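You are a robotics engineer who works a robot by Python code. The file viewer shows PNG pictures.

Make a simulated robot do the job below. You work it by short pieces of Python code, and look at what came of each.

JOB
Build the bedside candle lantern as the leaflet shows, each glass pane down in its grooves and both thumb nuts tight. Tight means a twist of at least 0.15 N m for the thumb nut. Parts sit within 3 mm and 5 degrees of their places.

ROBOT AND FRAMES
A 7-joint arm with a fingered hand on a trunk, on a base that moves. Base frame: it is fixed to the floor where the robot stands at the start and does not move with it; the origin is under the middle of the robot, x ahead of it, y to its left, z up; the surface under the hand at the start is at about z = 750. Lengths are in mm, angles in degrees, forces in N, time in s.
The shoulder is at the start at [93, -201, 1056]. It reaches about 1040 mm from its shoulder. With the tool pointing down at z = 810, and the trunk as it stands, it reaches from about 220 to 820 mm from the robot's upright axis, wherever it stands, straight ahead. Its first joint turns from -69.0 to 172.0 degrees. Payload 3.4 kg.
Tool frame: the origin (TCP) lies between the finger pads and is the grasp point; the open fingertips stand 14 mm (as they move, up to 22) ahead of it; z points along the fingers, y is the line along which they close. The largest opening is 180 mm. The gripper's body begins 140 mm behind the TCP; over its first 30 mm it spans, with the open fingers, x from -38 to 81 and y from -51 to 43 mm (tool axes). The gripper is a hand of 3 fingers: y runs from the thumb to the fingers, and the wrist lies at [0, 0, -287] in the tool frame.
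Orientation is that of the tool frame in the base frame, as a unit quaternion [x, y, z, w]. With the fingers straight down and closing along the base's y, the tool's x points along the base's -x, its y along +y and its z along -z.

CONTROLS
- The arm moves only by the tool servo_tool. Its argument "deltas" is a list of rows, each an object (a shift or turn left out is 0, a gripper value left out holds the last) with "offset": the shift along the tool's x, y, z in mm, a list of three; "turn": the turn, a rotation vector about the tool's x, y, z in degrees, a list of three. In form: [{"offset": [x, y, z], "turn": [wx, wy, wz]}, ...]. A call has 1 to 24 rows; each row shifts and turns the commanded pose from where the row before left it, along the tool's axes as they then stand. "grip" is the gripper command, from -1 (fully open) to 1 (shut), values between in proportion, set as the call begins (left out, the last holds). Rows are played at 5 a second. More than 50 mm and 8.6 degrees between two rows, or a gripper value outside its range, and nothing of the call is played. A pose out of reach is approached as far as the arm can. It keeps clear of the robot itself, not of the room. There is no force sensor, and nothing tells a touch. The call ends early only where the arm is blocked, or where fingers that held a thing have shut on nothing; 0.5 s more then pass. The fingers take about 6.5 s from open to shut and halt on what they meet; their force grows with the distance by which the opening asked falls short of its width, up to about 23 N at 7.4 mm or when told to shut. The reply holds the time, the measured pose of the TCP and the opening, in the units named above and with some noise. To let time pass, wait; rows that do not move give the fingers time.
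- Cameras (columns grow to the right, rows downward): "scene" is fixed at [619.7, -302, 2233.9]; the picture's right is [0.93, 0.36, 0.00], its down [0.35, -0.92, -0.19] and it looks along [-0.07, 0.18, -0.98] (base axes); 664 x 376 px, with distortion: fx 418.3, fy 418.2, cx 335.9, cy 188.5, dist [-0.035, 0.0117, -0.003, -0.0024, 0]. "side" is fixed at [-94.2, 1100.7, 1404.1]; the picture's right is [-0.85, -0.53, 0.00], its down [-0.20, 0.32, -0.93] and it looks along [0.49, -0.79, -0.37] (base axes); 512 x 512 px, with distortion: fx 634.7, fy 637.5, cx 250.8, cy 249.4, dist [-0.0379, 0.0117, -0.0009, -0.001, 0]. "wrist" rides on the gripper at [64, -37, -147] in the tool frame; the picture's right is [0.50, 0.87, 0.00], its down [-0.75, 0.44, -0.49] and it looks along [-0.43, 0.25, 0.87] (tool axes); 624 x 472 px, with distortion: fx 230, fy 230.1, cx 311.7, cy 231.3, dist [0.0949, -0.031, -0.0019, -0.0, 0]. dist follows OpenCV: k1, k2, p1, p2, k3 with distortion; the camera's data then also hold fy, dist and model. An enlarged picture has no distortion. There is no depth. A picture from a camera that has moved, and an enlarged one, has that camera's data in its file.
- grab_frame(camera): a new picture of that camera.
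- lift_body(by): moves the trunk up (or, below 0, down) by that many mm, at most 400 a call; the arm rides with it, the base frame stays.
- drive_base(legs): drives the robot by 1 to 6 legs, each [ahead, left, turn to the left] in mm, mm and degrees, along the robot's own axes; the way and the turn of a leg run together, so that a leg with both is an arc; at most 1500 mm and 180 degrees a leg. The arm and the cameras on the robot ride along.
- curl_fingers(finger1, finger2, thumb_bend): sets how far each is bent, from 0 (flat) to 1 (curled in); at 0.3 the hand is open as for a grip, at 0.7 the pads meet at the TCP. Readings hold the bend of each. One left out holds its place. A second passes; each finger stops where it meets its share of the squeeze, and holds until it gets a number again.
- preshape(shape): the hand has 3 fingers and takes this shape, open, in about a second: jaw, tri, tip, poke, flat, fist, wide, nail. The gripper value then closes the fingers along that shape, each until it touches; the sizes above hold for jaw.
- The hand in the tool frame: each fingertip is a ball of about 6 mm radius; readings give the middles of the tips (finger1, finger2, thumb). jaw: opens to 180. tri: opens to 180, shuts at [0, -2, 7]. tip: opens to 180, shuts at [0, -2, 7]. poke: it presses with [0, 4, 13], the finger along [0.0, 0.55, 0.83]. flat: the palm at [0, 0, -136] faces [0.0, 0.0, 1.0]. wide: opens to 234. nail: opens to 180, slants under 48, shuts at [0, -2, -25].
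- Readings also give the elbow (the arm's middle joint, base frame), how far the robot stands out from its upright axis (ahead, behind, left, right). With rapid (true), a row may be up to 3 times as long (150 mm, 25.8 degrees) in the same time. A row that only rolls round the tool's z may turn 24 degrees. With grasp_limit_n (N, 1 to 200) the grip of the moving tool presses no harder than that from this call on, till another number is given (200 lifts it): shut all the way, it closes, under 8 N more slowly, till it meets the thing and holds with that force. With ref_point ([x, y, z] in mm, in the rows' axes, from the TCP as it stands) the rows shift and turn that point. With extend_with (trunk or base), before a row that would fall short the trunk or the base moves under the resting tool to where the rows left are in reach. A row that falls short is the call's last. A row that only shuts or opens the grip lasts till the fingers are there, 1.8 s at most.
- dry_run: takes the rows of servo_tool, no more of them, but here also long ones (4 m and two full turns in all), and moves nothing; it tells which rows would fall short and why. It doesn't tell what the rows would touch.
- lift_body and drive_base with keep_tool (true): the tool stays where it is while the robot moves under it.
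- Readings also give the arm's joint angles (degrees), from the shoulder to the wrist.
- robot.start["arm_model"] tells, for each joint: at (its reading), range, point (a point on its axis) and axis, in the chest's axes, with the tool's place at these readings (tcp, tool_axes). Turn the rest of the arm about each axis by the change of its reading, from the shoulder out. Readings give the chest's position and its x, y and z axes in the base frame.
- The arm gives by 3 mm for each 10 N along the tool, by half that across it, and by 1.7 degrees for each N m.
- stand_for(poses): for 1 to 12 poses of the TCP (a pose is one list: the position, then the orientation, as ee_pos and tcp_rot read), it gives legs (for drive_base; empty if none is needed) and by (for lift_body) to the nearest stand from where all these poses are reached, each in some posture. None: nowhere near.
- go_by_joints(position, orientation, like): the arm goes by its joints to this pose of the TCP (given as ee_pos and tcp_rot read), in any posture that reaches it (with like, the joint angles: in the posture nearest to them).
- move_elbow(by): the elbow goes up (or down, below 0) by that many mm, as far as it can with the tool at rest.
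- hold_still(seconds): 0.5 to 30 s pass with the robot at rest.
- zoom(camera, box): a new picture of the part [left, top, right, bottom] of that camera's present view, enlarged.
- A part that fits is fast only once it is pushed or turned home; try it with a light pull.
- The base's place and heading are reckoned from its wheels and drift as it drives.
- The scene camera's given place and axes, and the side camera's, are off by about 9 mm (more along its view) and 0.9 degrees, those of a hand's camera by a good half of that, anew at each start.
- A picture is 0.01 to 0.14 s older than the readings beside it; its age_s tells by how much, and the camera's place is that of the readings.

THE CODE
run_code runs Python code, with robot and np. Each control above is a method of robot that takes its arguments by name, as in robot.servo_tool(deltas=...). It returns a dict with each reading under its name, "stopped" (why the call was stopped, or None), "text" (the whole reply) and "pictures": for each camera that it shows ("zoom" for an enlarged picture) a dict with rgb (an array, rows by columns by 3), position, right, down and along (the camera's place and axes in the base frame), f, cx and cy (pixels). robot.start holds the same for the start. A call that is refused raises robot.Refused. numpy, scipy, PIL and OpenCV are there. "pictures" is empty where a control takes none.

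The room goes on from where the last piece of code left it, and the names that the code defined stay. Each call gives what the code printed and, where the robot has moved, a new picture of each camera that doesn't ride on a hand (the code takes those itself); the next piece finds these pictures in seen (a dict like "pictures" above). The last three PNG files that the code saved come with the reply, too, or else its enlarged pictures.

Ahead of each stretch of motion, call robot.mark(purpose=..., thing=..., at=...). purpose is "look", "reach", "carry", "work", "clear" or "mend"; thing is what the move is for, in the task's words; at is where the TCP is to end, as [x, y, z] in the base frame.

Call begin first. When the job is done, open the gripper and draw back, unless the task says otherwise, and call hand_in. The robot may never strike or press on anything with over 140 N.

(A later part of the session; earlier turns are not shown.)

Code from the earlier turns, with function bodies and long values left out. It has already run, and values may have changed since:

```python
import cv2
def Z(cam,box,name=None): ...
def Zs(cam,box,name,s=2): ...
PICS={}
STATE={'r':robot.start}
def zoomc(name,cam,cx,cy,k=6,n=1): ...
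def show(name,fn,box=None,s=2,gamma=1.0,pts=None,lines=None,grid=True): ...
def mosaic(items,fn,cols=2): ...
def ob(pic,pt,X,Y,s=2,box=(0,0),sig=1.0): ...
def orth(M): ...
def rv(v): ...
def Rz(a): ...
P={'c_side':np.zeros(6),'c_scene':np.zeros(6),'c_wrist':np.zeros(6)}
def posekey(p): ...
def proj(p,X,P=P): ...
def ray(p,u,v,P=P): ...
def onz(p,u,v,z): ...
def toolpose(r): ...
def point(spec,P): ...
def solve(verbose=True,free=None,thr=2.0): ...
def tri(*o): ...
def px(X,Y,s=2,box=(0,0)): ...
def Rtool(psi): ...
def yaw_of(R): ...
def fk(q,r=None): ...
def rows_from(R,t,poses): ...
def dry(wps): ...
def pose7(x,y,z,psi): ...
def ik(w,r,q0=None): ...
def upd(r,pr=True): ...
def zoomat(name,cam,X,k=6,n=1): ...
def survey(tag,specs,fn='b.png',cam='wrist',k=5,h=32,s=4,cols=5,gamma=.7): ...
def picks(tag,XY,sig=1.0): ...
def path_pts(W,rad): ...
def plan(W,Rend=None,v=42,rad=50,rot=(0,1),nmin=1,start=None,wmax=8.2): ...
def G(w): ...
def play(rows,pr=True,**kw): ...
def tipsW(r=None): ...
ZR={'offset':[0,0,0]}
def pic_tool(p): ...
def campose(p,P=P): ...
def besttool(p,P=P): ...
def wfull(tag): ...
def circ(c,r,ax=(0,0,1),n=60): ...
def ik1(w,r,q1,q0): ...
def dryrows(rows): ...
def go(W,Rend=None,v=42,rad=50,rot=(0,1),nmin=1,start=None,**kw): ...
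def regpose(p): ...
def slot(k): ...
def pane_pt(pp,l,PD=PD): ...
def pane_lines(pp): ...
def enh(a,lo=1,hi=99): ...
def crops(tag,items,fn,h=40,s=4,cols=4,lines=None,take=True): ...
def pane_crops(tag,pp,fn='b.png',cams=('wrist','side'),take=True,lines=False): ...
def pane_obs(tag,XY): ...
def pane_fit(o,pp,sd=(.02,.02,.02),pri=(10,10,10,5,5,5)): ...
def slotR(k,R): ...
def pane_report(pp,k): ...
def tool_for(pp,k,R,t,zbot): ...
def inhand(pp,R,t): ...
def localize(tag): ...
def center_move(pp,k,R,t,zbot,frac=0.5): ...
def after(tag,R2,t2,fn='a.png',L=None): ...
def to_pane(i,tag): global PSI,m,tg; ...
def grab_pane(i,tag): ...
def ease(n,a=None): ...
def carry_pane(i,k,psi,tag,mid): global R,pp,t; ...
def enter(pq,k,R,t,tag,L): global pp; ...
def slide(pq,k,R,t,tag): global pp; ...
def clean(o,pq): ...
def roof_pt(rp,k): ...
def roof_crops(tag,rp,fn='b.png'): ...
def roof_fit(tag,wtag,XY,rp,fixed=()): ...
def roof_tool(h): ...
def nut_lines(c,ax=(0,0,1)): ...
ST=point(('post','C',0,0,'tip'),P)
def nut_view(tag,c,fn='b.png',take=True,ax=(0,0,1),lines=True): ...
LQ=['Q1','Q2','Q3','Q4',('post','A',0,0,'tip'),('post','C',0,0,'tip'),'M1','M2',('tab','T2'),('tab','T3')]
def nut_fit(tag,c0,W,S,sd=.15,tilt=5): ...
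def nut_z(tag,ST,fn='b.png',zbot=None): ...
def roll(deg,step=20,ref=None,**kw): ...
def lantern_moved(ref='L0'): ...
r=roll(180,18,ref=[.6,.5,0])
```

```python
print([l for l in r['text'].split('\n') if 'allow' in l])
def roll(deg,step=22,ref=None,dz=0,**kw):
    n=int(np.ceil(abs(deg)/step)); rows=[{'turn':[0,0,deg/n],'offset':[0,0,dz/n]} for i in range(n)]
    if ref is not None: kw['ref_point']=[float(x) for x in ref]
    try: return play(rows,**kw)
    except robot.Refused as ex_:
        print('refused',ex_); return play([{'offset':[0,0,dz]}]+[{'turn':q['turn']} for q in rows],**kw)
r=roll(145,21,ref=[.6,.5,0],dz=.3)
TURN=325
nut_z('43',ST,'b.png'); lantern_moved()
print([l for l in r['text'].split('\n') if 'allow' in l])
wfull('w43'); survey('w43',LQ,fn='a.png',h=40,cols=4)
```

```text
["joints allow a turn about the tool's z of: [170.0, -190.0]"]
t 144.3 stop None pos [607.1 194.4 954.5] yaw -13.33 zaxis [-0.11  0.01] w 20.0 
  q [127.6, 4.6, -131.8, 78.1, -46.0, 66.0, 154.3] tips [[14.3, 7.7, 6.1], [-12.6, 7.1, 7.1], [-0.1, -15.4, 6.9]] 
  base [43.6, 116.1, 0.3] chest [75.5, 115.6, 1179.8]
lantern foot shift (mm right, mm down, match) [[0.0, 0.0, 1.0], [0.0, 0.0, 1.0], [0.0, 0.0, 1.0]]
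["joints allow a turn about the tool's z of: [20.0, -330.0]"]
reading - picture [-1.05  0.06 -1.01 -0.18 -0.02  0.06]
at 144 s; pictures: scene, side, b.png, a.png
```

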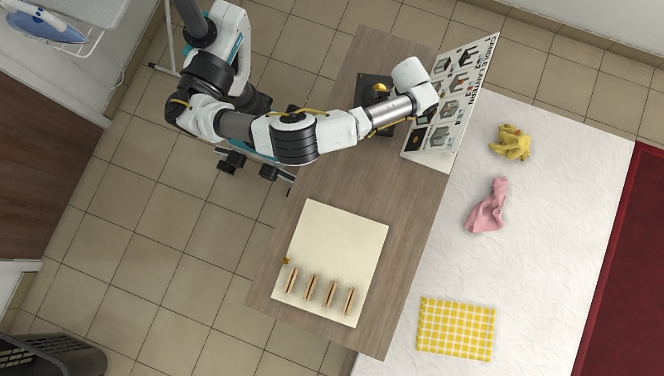

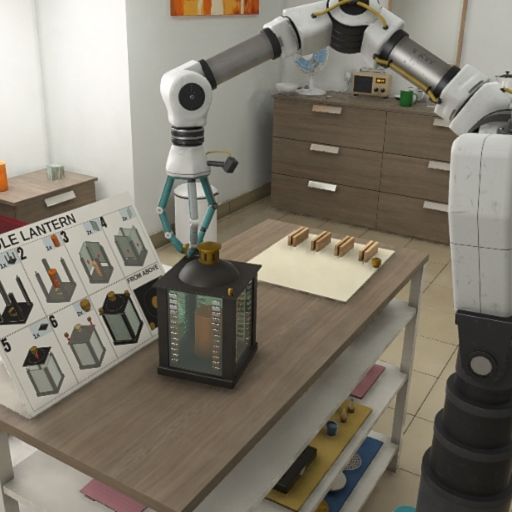

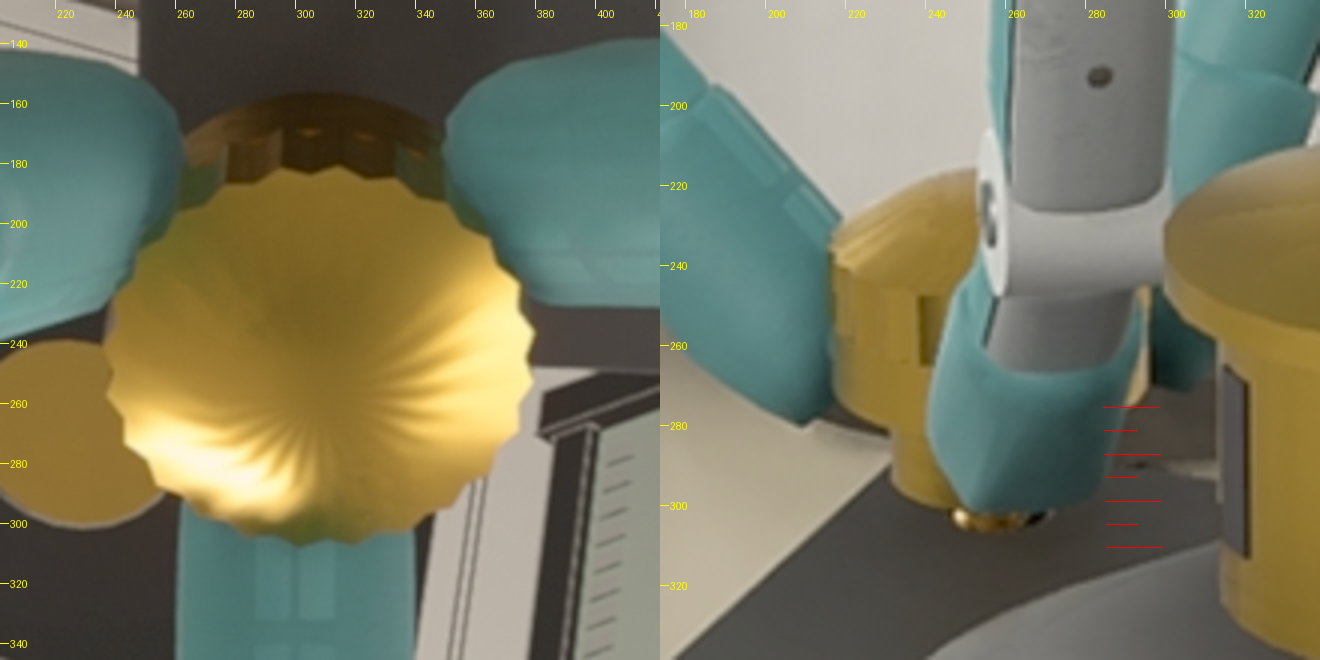

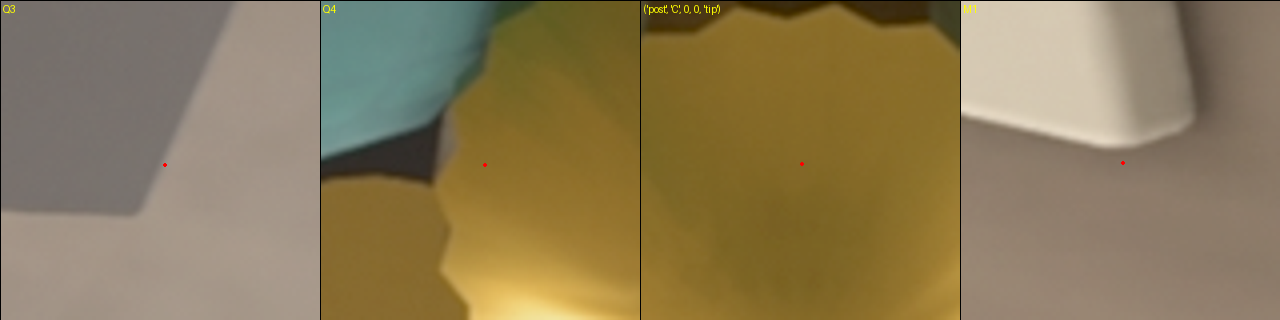

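```python
r=play([ZR],grip=G(36),pr=False)
r=roll(-322,23.5,dz=-2.5)
nut_z('44',ST,'b.png',zbot=-8.7); print([l for l in r['text'].split('\n') if 'allow' in l])
wfull('w44'); survey('w44',LQ[:3]+LQ[6:],fn='a.png',h=40,cols=4)
```

```text
t 148.9 stop None pos [606.8 193.4 958. ] yaw -51.08 zaxis [-0.05  0.15] w 36.8 
  q [106.9, 12.3, -97.8, 75.4, -77.5, 87.9, -157.0] tips [[21.5, 11.7, 7.8], [-19.9, 12.4, 7.4], [-0.2, -25.6, 6.7]] 
  base [43.5, 116.2, 0.3] chest [75.6, 115.9, 1178.7]
["joints allow a turn about the tool's z of: [350.0, -10.0]"]
reading - picture [ 0.48 -0.96 -0.22  0.01  0.04 -0.09]
at 149 s; pictures: scene, side, b.png, a.png
```

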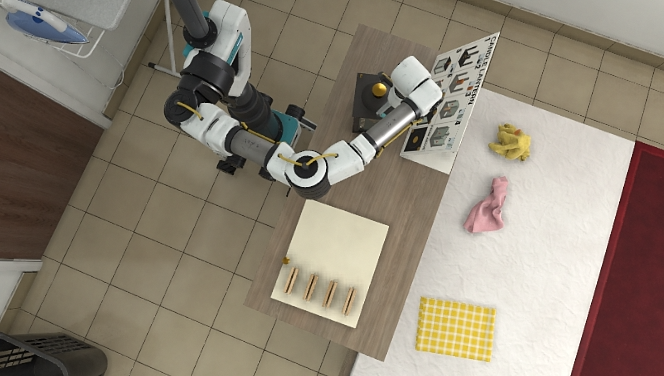

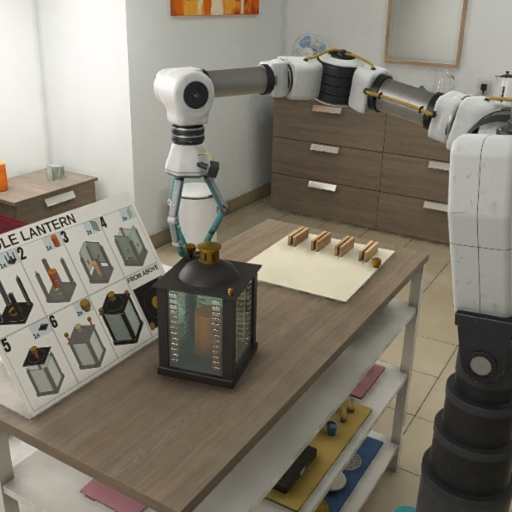

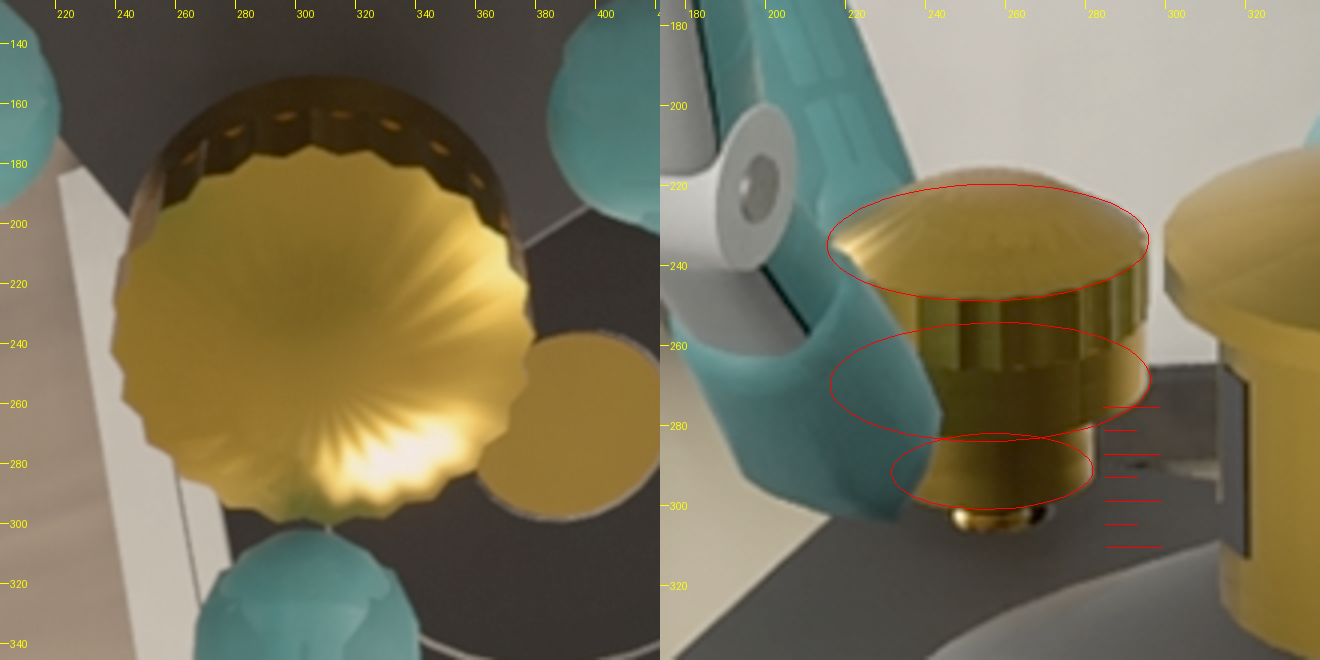

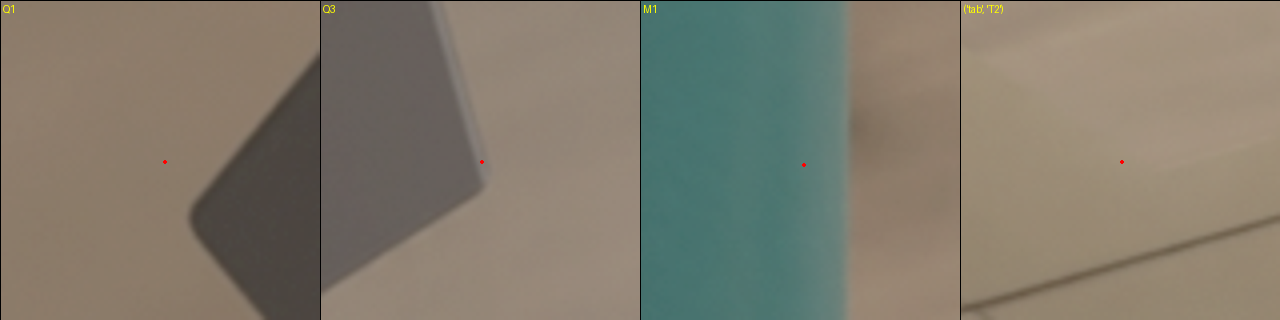

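```python
def stroke(deg,tag,N=10,fn='b.png'):
    global TURN
    play([ZR],grip=1,grasp_limit_n=N,pr=False); nut_z(tag+'s',ST,'a.png')
    r=roll(deg,23,ref=[.5,.4,0],dz=deg/360*1.05); TURN+=deg
    nut_z(tag,ST,fn); lantern_moved(); print('turned',TURN,[l for l in r['text'].split('\n') if 'allow' in l or 'reach' in l])
def rewind(deg,tag,zbot=None,dz=0,fn='c.png'):
    play([ZR],grip=G(35),pr=False); r=roll(-deg,23.8,dz=dz); nut_z(tag,ST,fn,zbot=zbot); print([l for l in r['text'].split('\n') if 'allow' in l or 'reach' in l])
stroke(330,'45'); rewind(330,'46',-9.65)
```

```text
t 154.4 stop None pos [606.5 193.6 954.4] yaw -21.20 zaxis [-0.27 -0.18] w 21.8 
  q [127.8, 4.4, -132.1, 78.1, -45.6, 66.1, 162.1] tips [[14.7, 8.0, 6.2], [-13.9, 7.3, 6.2], [-0.7, -15.0, 6.1]] 
  base [43.5, 116.2, 0.3] chest [74.9, 115.4, 1180.9]
lantern foot shift (mm right, mm down, match) [[0.0, 0.0, 1.0], [0.0, 0.0, 1.0], [0.0, 0.0, 1.0]]
turned 655 ["joints allow a turn about the tool's z of: [20.0, -340.0]"]
t 159.4 stop None pos [607.3 194.9 955.3] yaw -51.08 zaxis [-0.16  0.2 ] w 35.9 
  q [106.6, 12.1, -98.1, 75.0, -77.5, 87.7, -157.2] tips [[20.7, 12.6, 6.1], [-20.5, 11.6, 7.0], [-0.4, -24.0, 6.9]] 
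  base [43.5, 116.2, 0.3] chest [74.6, 115.1, 1181.4]
["joints allow a turn about the tool's z of: [350.0, -10.0]"]
at 159 s; pictures: scene, side, a.png, b.png, c.png
```

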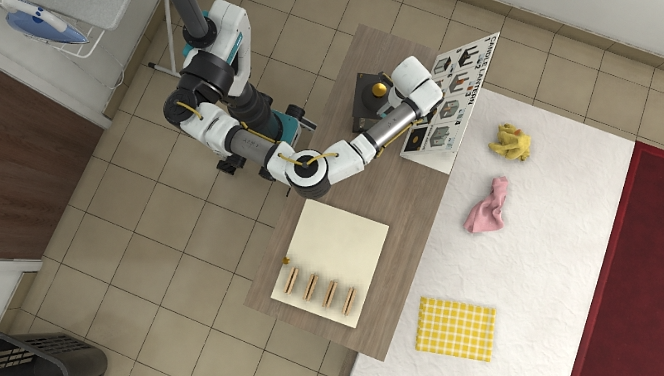

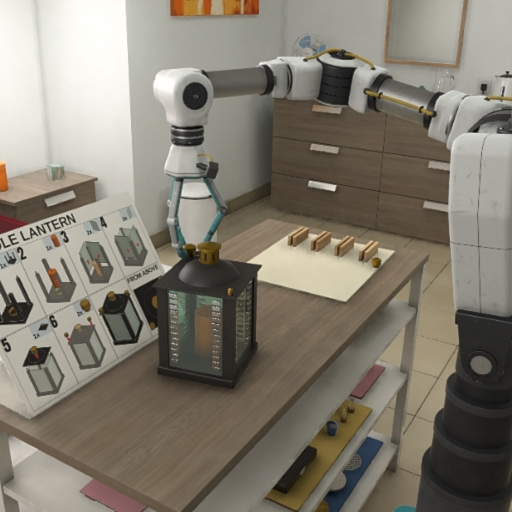

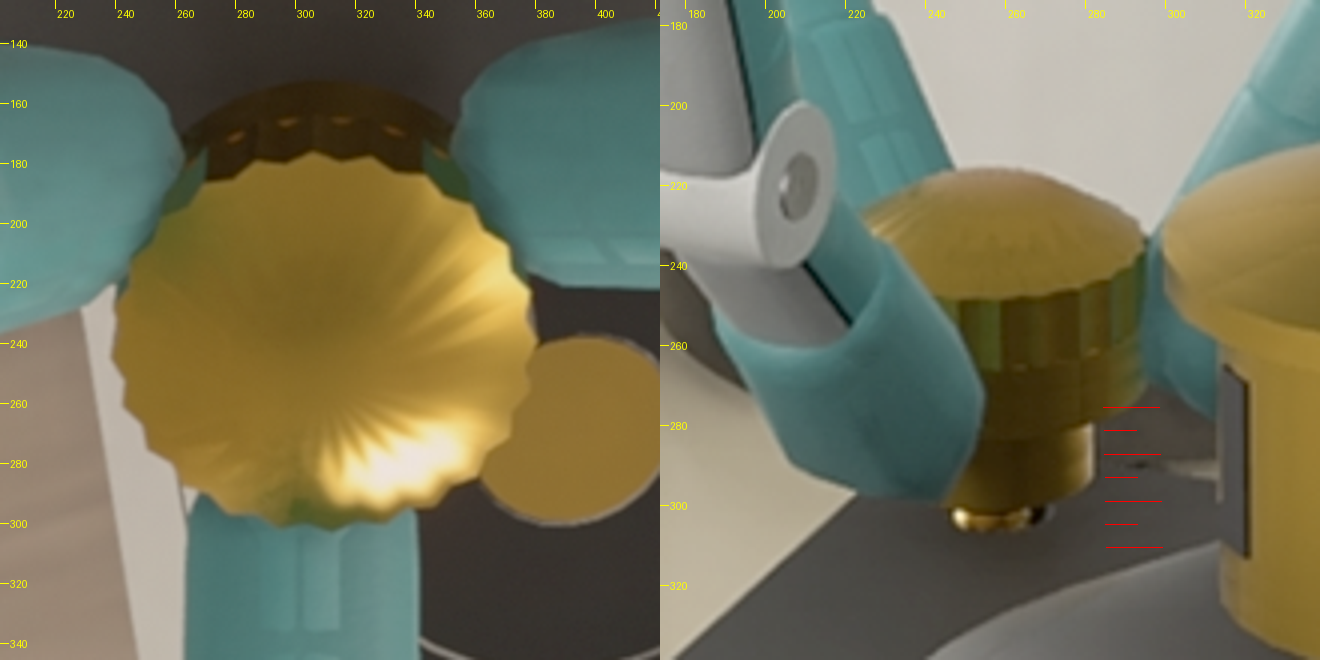

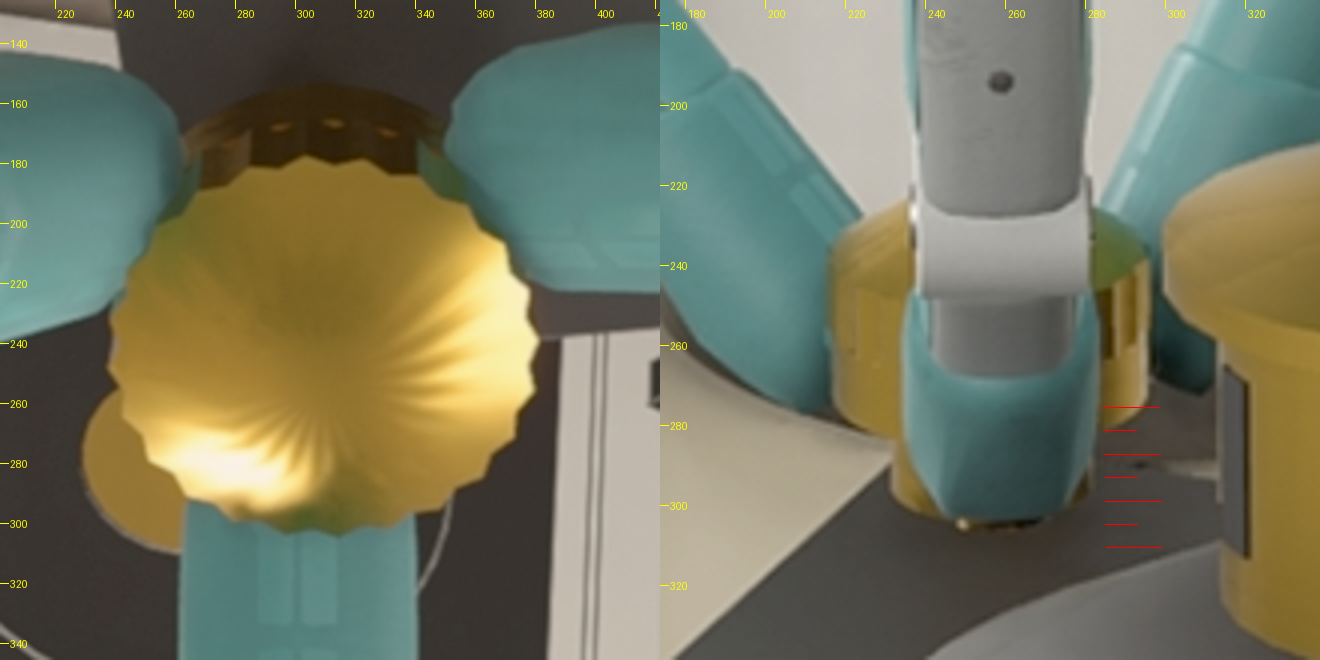

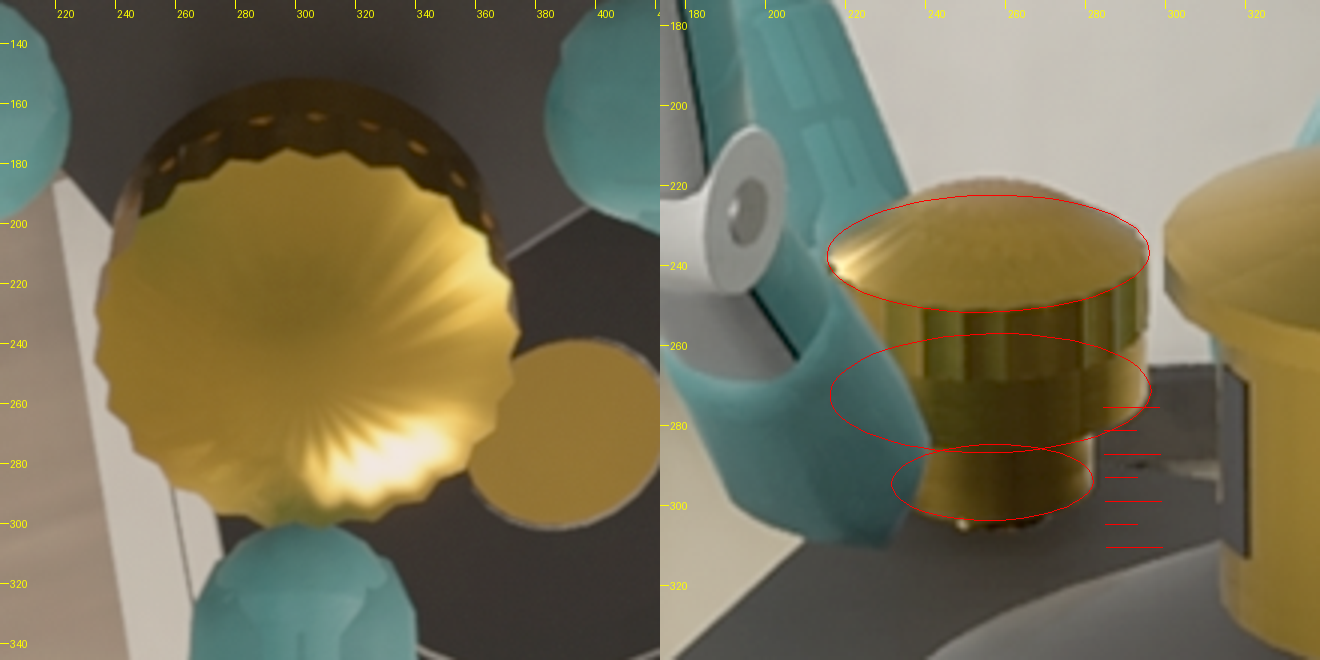

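```python
def stroke(deg,tag,N=10,fn='b.png',off=None):
    play(([{'offset':[float(x) for x in off]}] if off is not None else [])+[ZR],grip=1,grasp_limit_n=N,pr=False); nut_z(tag+'s',ST,'a.png'); print('w',STATE['r']['grip_width'])
    r=roll(deg,23,ref=[.5,.4,0],dz=deg/360); globals()['TURN']+=deg
    nut_z(tag,ST,fn); lantern_moved(); print('turned',TURN,[l for l in r['text'].split('\n') if 'allow' in l or 'reach' in l])
stroke(330,'47',off=[0,-1,-1.2]); rewind(330,'48',-10.5)
```

```text
w 19.4
t 164.1 stop None pos [606.  194.6 955.4] yaw -21.56 zaxis [-0.36 -0.05] w 20.2 
  q [127.4, 4.8, -131.5, 78.1, -46.2, 66.4, 162.6] tips [[13.8, 9.2, 7.8], [-14.3, 7.9, 7.1], [-0.1, -15.3, 7.3]] 
  base [43.5, 116.2, 0.3] chest [75.2, 115.8, 1180.6]
lantern foot shift (mm right, mm down, match) [[0.0, 0.0, 1.0], [0.0, 0.0, 1.0], [0.0, 0.0, 1.0]]
turned 985 ["joints allow a turn about the tool's z of: [20.0, -340.0]"]
t 168.6 stop None pos [604.6 194.4 956. ] yaw -51.34 zaxis [-0.1   0.05] w 35.3 
  q [106.1, 12.3, -97.2, 75.3, -78.1, 88.3, -156.6] tips [[21.4, 12.3, 7.2], [-20.4, 11.9, 6.8], [0.3, -24.0, 6.8]] 
  base [43.5, 116.2, 0.3] chest [76.7, 116.8, 1178.7]
["joints allow a turn about the tool's z of: [350.0, -10.0]"]
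at 169 s; pictures: scene, side, a.png, b.png, c.png
```

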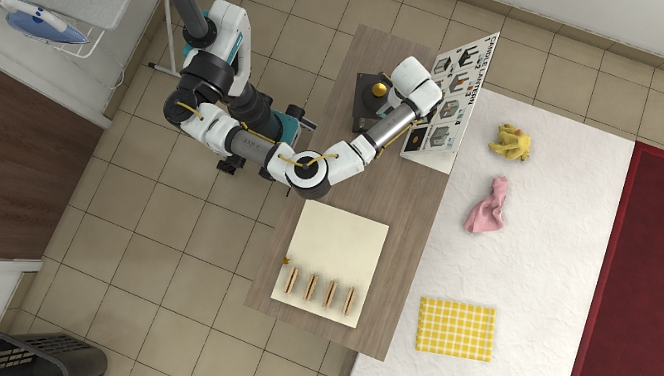

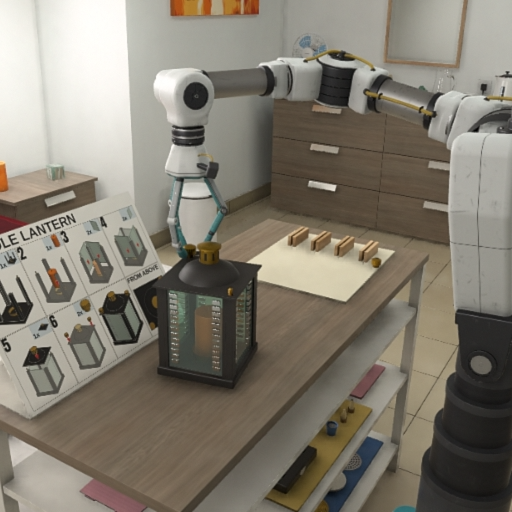

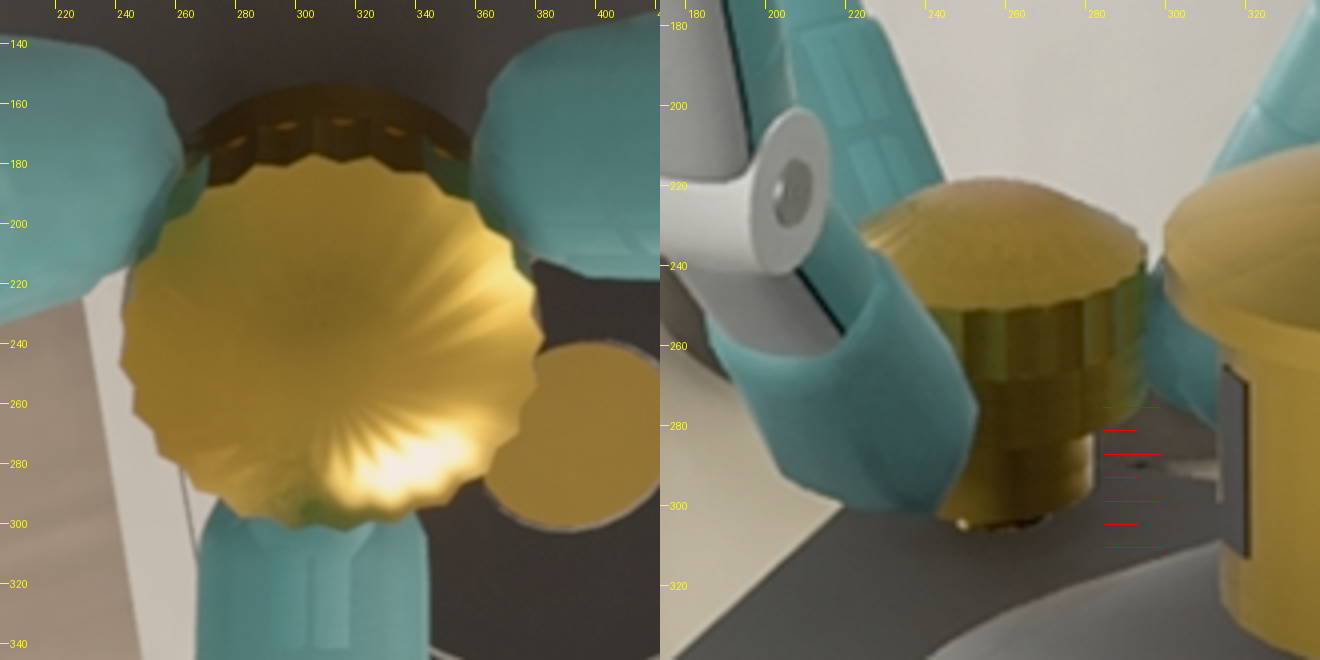

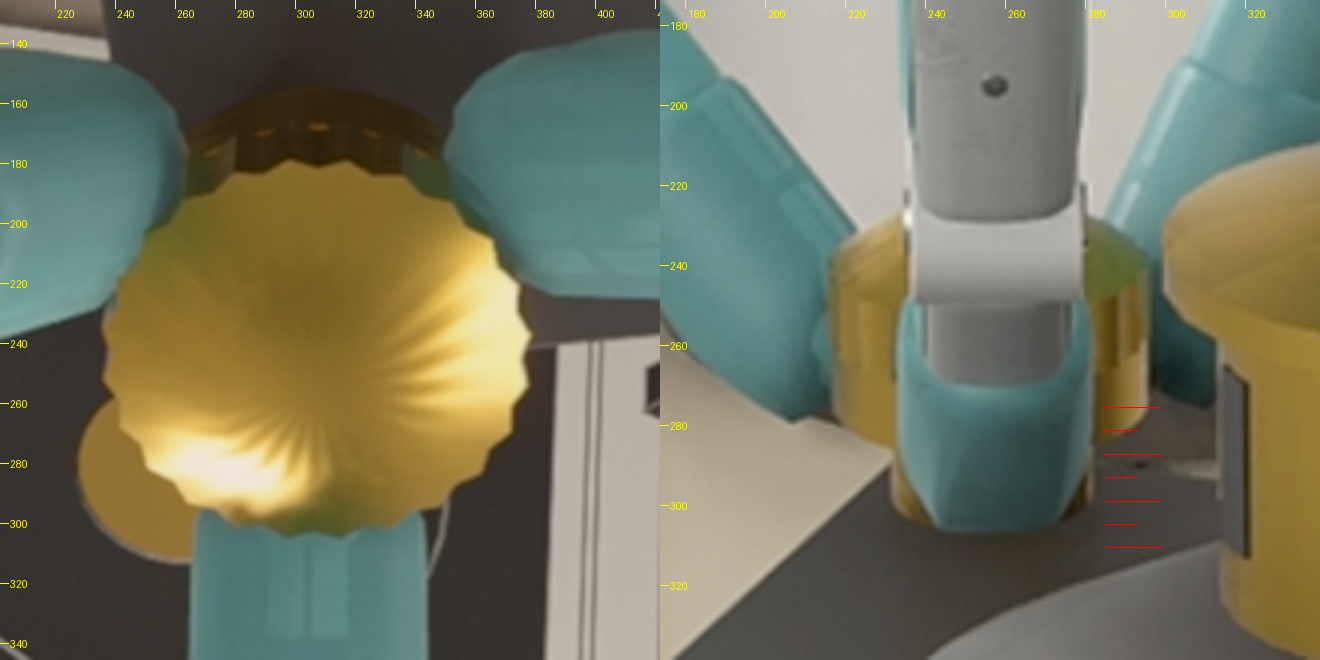

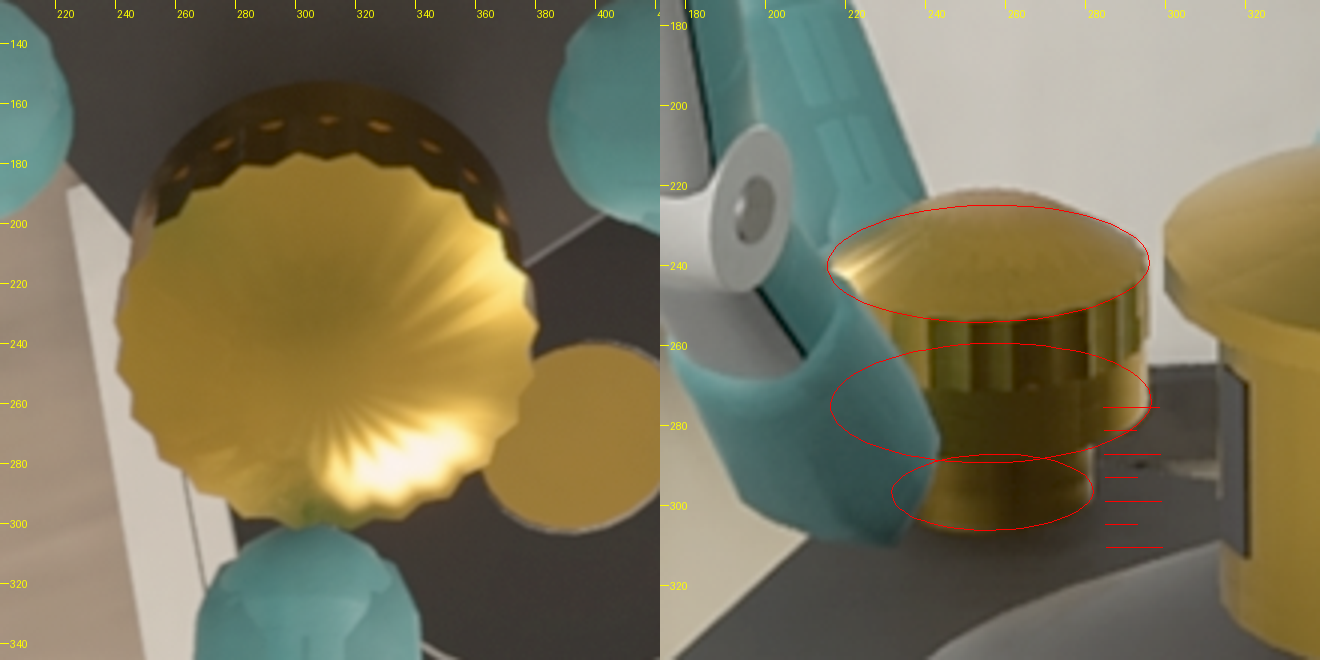

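```python
stroke(330,'49',N=9)
```

```text
w 21.3
t 173.8 stop None pos [606.2 194.8 953.8] yaw -21.32 zaxis [-0.43  0.2 ] w 19.8 
  q [126.4, 5.3, -130.2, 77.9, -47.8, 67.0, 163.1] tips [[13.5, 8.1, 7.2], [-14.1, 7.8, 8.1], [0.2, -15.3, 6.8]] 
  base [43.5, 116.2, 0.3] chest [76.6, 116.9, 1178.2]
lantern foot shift (mm right, mm down, match) [[0.0, 0.0, 0.99], [0.0, 0.0, 0.99], [0.0, 0.0, 1.0]]
turned 1315 ["joints allow a turn about the tool's z of: [20.0, -340.0]"]
at 174 s; pictures: scene, side, a.png, b.png
```

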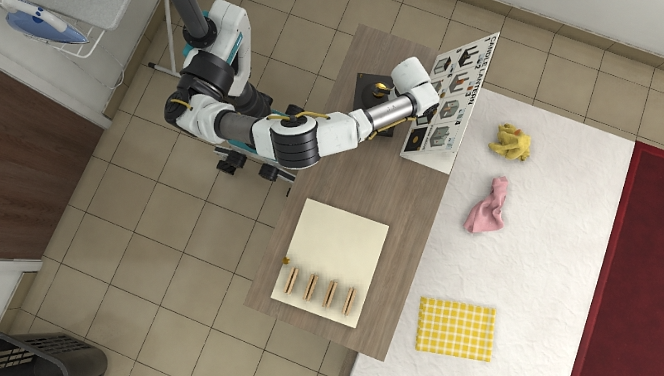

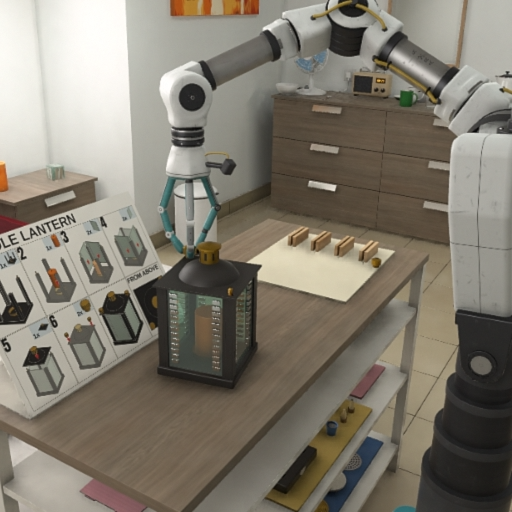

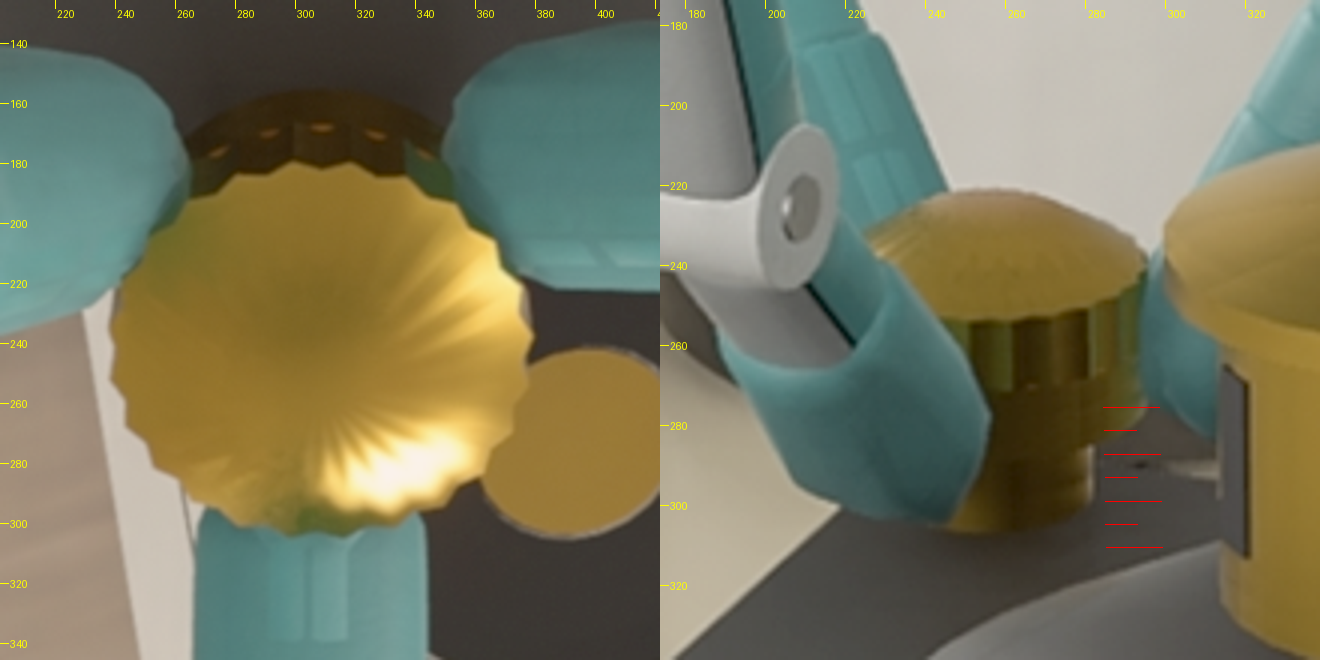

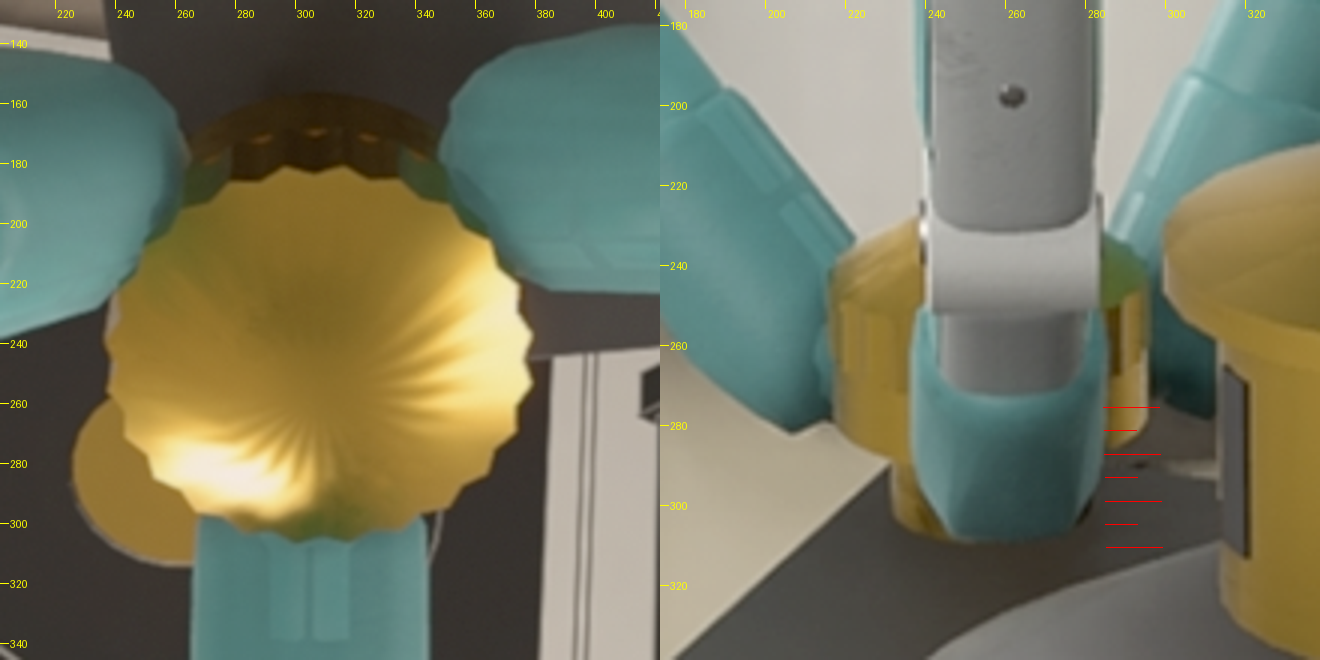

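```python
from scipy.ndimage import map_coordinates, gaussian_filter
def teeth(name):
    p=PICS[name]; R,t=pic_tool(p)
    if posekey(p) in P: R,t=besttool(p)
    a=gaussian_filter(p['rgb'].astype(float),(.7,.7,0)); a=(a/255)**.7; f=a[...,0]+.3*a[...,1]-1.1*a[...,2]
    th=np.radians(np.arange(0,360,1.)); rr=np.arange(10.3,14.6,.05); c=np.array([.9,.9,-1.8])
    for it in range(4):
        X=c+np.stack([np.outer(np.cos(th),rr),np.outer(np.sin(th),rr),np.zeros((360,len(rr)))],-1)
        uv=proj(p,t+X@R.T); v=map_coordinates(f,[uv[...,1],uv[...,0]],order=1); g=-np.gradient(gaussian_filter(v,(0,2)),axis=1)
        re=rr[g.argmax(1)]; w=np.ones(360)
        A=np.c_[np.ones(360),np.cos(th),np.sin(th),np.cos(24*th),np.sin(24*th)]
        for j in range(6):
            s=np.linalg.lstsq(A*w[:,None],re*w,rcond=None)[0]; w=1/(1+((re-A@s)/(.5 if j<2 else .15))**2)
        c[:2]+=s[1:3]
    return np.degrees(np.arctan2(s[4],s[3]))/24,np.hypot(*s[3:]),c[:2],s[0]
for n_ in ['y39','y41','y42','y43','y45s','y45','y47s','y47','y49s','y49']: print(n_,teeth(n_))
rewind(330,'50',-11.4); print(teeth('y50'))
```

```text
y39 (np.float64(3.845388846972353), np.float64(0.20664459035833785), array([1.25, 0.86]), np.float64(12.446221708418431))
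y41 (np.float64(4.7501992473044305), np.float64(0.21123196203334196), array([0.43, 0.93]), np.float64(12.4065604889697))
y42 (np.float64(3.3503491990036043), np.float64(0.21608302897795367), array([0.71, 0.57]), np.float64(12.508723087933745))
y43 (np.float64(4.977849155441983), np.float64(0.21092397782579547), array([0.29, 1.04]), np.float64(12.49277036548971))
y45s (np.float64(-2.7943118767879884), np.float64(0.20421505354284644), array([1.36, 0.81]), np.float64(12.294473999023687))
y45 (np.float64(-4.400917033228056), np.float64(0.2074694665244108), array([0.97, 1.02]), np.float64(12.47412865156811))
y47s (np.float64(-4.692449410852514), np.float64(0.20507485812816736), array([1.49, 1.21]), np.float64(12.248920498882338))
y47 (np.float64(-7.006798338374655), np.float64(0.2037860679148234), array([0.64, 0.74]), np.float64(12.419241413187335))
y49s (np.float64(-6.885332277250039), np.float64(0.2040852953018198), array([0.81, 0.89]), np.float64(12.285881379256654))
y49 (np.float64(6.239581754604497), np.float64(0.20952796104805535), array([0.39, 1.06]), np.float64(12.42830704882613))
t 178.3 stop None pos [606.2 194.  953.5] yaw -51.34 zaxis [-0.1   0.05] w 34.4 
  q [106.5, 12.3, -97.8, 75.3, -77.8, 87.7, -156.8] tips [[20.8, 12.2, 7.5], [-20.8, 12.0, 7.5], [0.2, -23.1, 7.2]] 
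  base [43.5, 116.2, 0.3] chest [75.3, 116.1, 1178.3]
["joints allow a turn about the tool's z of: [350.0, -10.0]"]
(np.float64(6.051484599969442), np.float64(0.20752632183676348), array([ 1.62, -0.15]), np.float64(12.322936544056404))
at 178 s; pictures: scene, side, c.png
```

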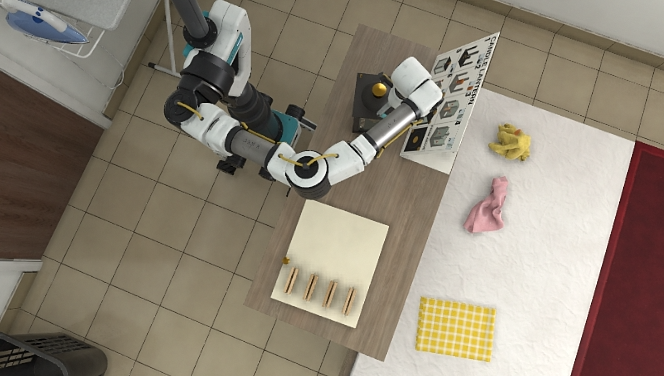

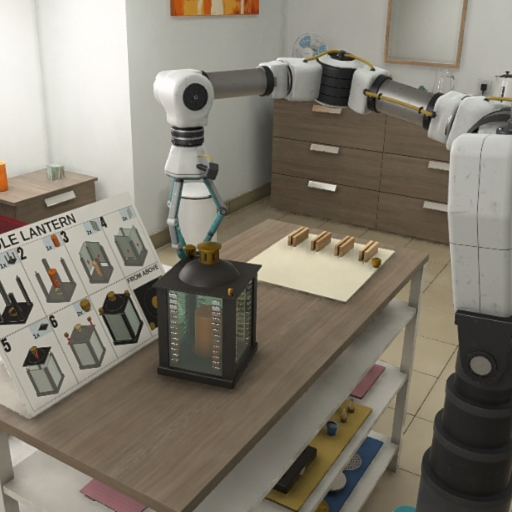

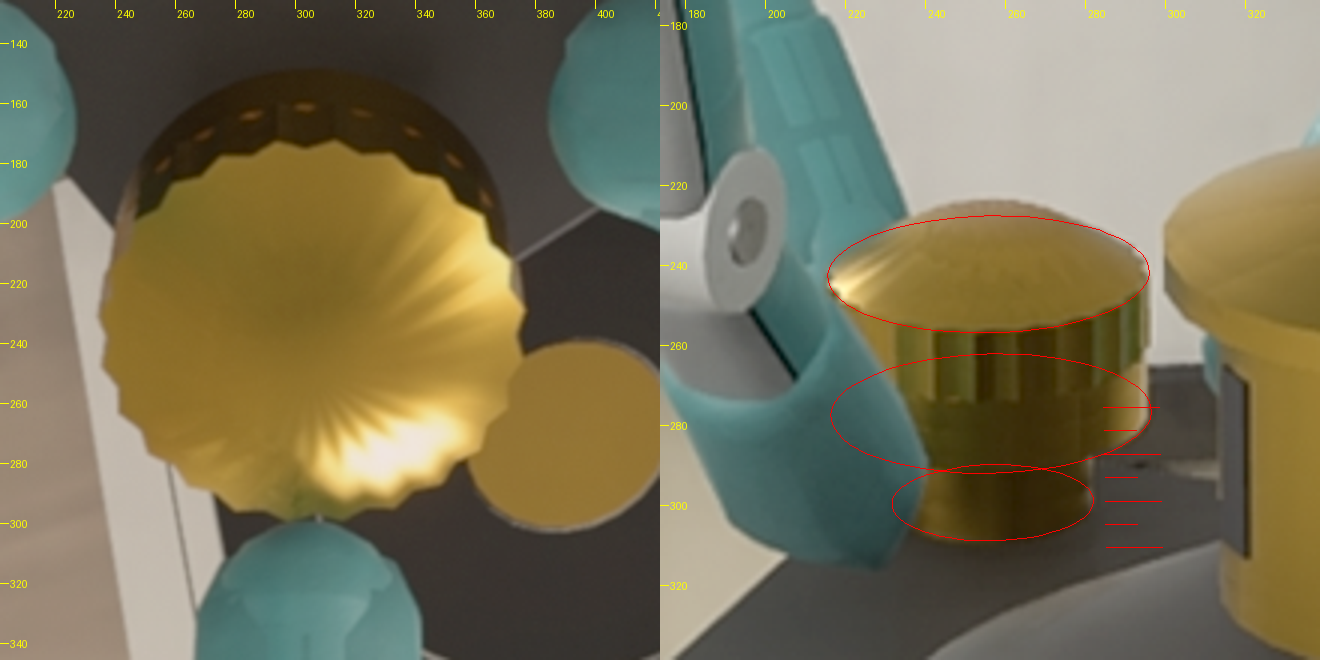

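```python
def wrap15(d): return (d+7.5)%15-7.5
def look(tag):
    wfull('w'+tag); zoomc('y'+tag,'wrist',310,221,4,3); zoomc('bg'+tag,'wrist',312,85,2.8,3); ph=teeth('y'+tag); r=STATE['r']
    print(tag,'TURN',TURN,'phase %.2f'%ph[0],'c',ph[2],'yaw %.2f'%yaw_of(toolpose(r)[0]),'q7',r['joint angles'][6],'w',r['grip_width'],r['stopped']); return ph[0]
play([{'offset':[.7,-1,-1]},ZR,ZR,ZR],grip=1,grasp_limit_n=10,pr=False)
ph=look('51')
for i,d in enumerate([127,52,37,37,37,37]):
    r=roll(d,22 if i==0 else 14,ref=[.5,.4,0],dz=d/360,pr=False); TURN+=d
    p2=look(f'52_{i}'); mv=lantern_moved(); dp=wrap15(p2-ph); ph=p2
    if abs(dp)>2 or np.abs(mv[:,:2]).max()>.5 or r['stopped']: break
nut_z('52',ST,'b.png')
```

```text
reading - picture [-2.72 -2.38 -1.69 -0.07 -0.03 -0.02]
51 TURN 1315 phase 5.99 c [0.56 1.33] yaw -51.44 q7 -156.4 w 22.1 None
reading - picture [-0.15 -1.98 -0.52  0.03 -0.11 -0.14]
52_0 TURN 1442 phase 3.46 c [1.32 0.93] yaw -178.74 q7 -30.6 w 21.6 None
lantern foot shift (mm right, mm down, match) [[0.1, 0.0, 0.99], [0.0, 0.0, 1.0], [0.0, 0.0, 1.0]]
at 182 s; pictures: scene, side, b.png
```

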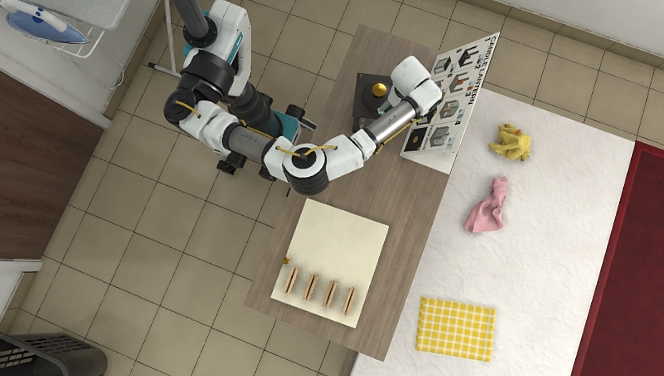

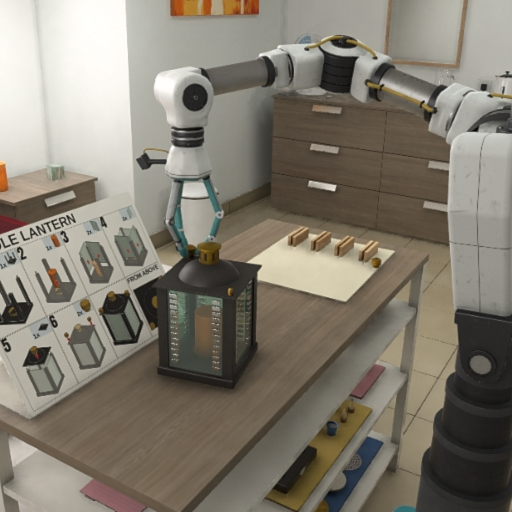

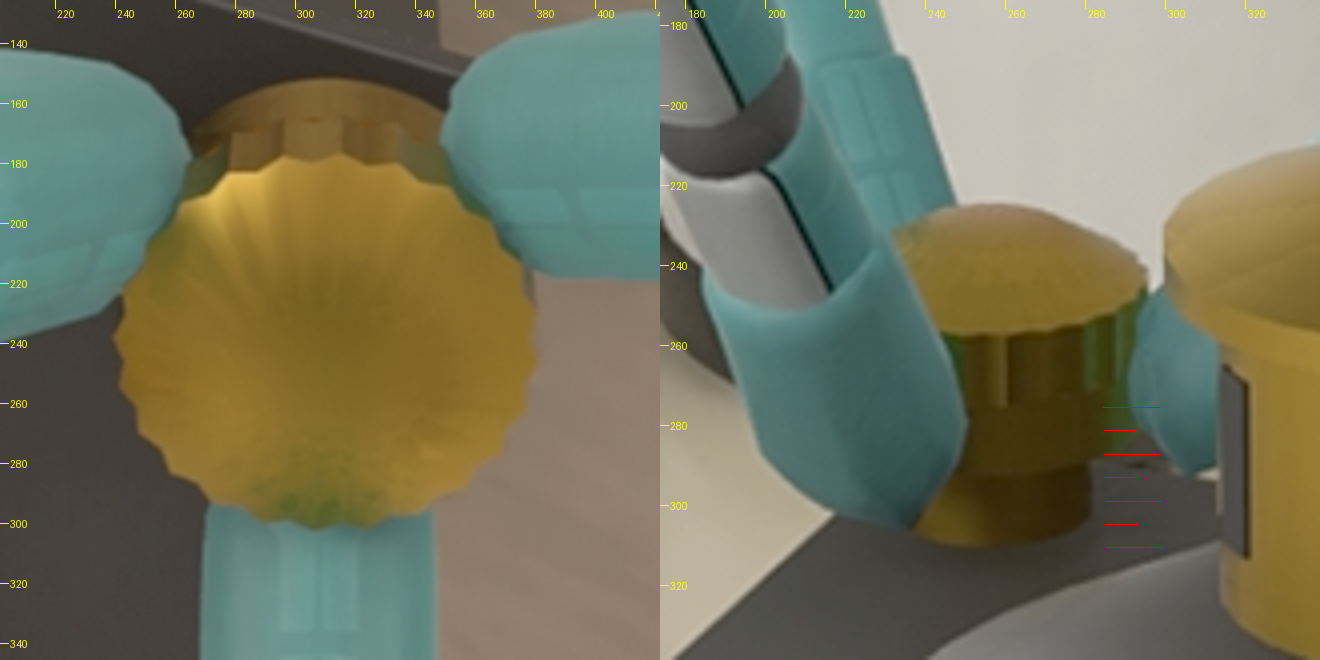

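```python
for i,d in enumerate([37,37,37,37,37]):
    r=roll(d,13,ref=[.5,.4,0],dz=d/360,pr=False); TURN+=d
    p2=look(f'53_{i}'); mv=lantern_moved(); dp=wrap15(p2-ph); ph=p2
    if abs(dp)>1.5 or np.abs(mv[:,:2]).max()>.5 or r['stopped']: break
nut_z('53',ST,'b.png'); print(r['text'])
```

```text
reading - picture [-0.84 -1.52 -1.59  0.02  0.13 -0.09]
53_0 TURN 1479 phase 4.27 c [1.03 0.03] yaw 144.47 q7 5.5 w 21.2 None
lantern foot shift (mm right, mm down, match) [[-0.1, -0.1, 0.99], [0.0, 0.0, 1.0], [0.0, 0.0, 1.0]]
reading - picture [ 0.07 -1.14 -0.72  0.   -0.04  0.01]
53_1 TURN 1516 phase 0.10 c [-0.45  0.13] yaw 107.66 q7 41.3 w 21.4 None
lantern foot shift (mm right, mm down, match) [[0.1, 0.0, 1.0], [0.0, 0.0, 1.0], [0.0, 0.0, 1.0]]
time: 184.1
ee_pos: [606.5, 195.1, 953.1]
tcp_rot: [0.807, -0.59, -0.002, 0.001]
grip_width: 21.4
shape: jaw
bend: [0.66, 0.66, 0.65]
fingertips: [[14.3, 4.4, 7.8], [-12.9, 9.9, 6.9], [-0.4, -15.7, 7.5]]
joint angles: [116.4, 10.4, -113.0, 76.5, -64.6, 77.8, 41.3]
elbow: [454.7, -124.4, 1306.2]
joints allow a turn about the tool's z of: [150.0, -210.0]
trunk travel left (down, up): [-286.0, 257.0]
robot x, y, heading: [43.5, 116.1, 0.3]
stands out: [671.0, 283.0, 271.0, 325.0]
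chest position: [77.4, 117.5, 1176.4]
chest axes: [[0.9957, -0.0011, -0.0922], [0.0012, 1.0, 0.0017], [0.0922, -0.0018, 0.9957]]
at 184 s; pictures: scene, side, b.png
```

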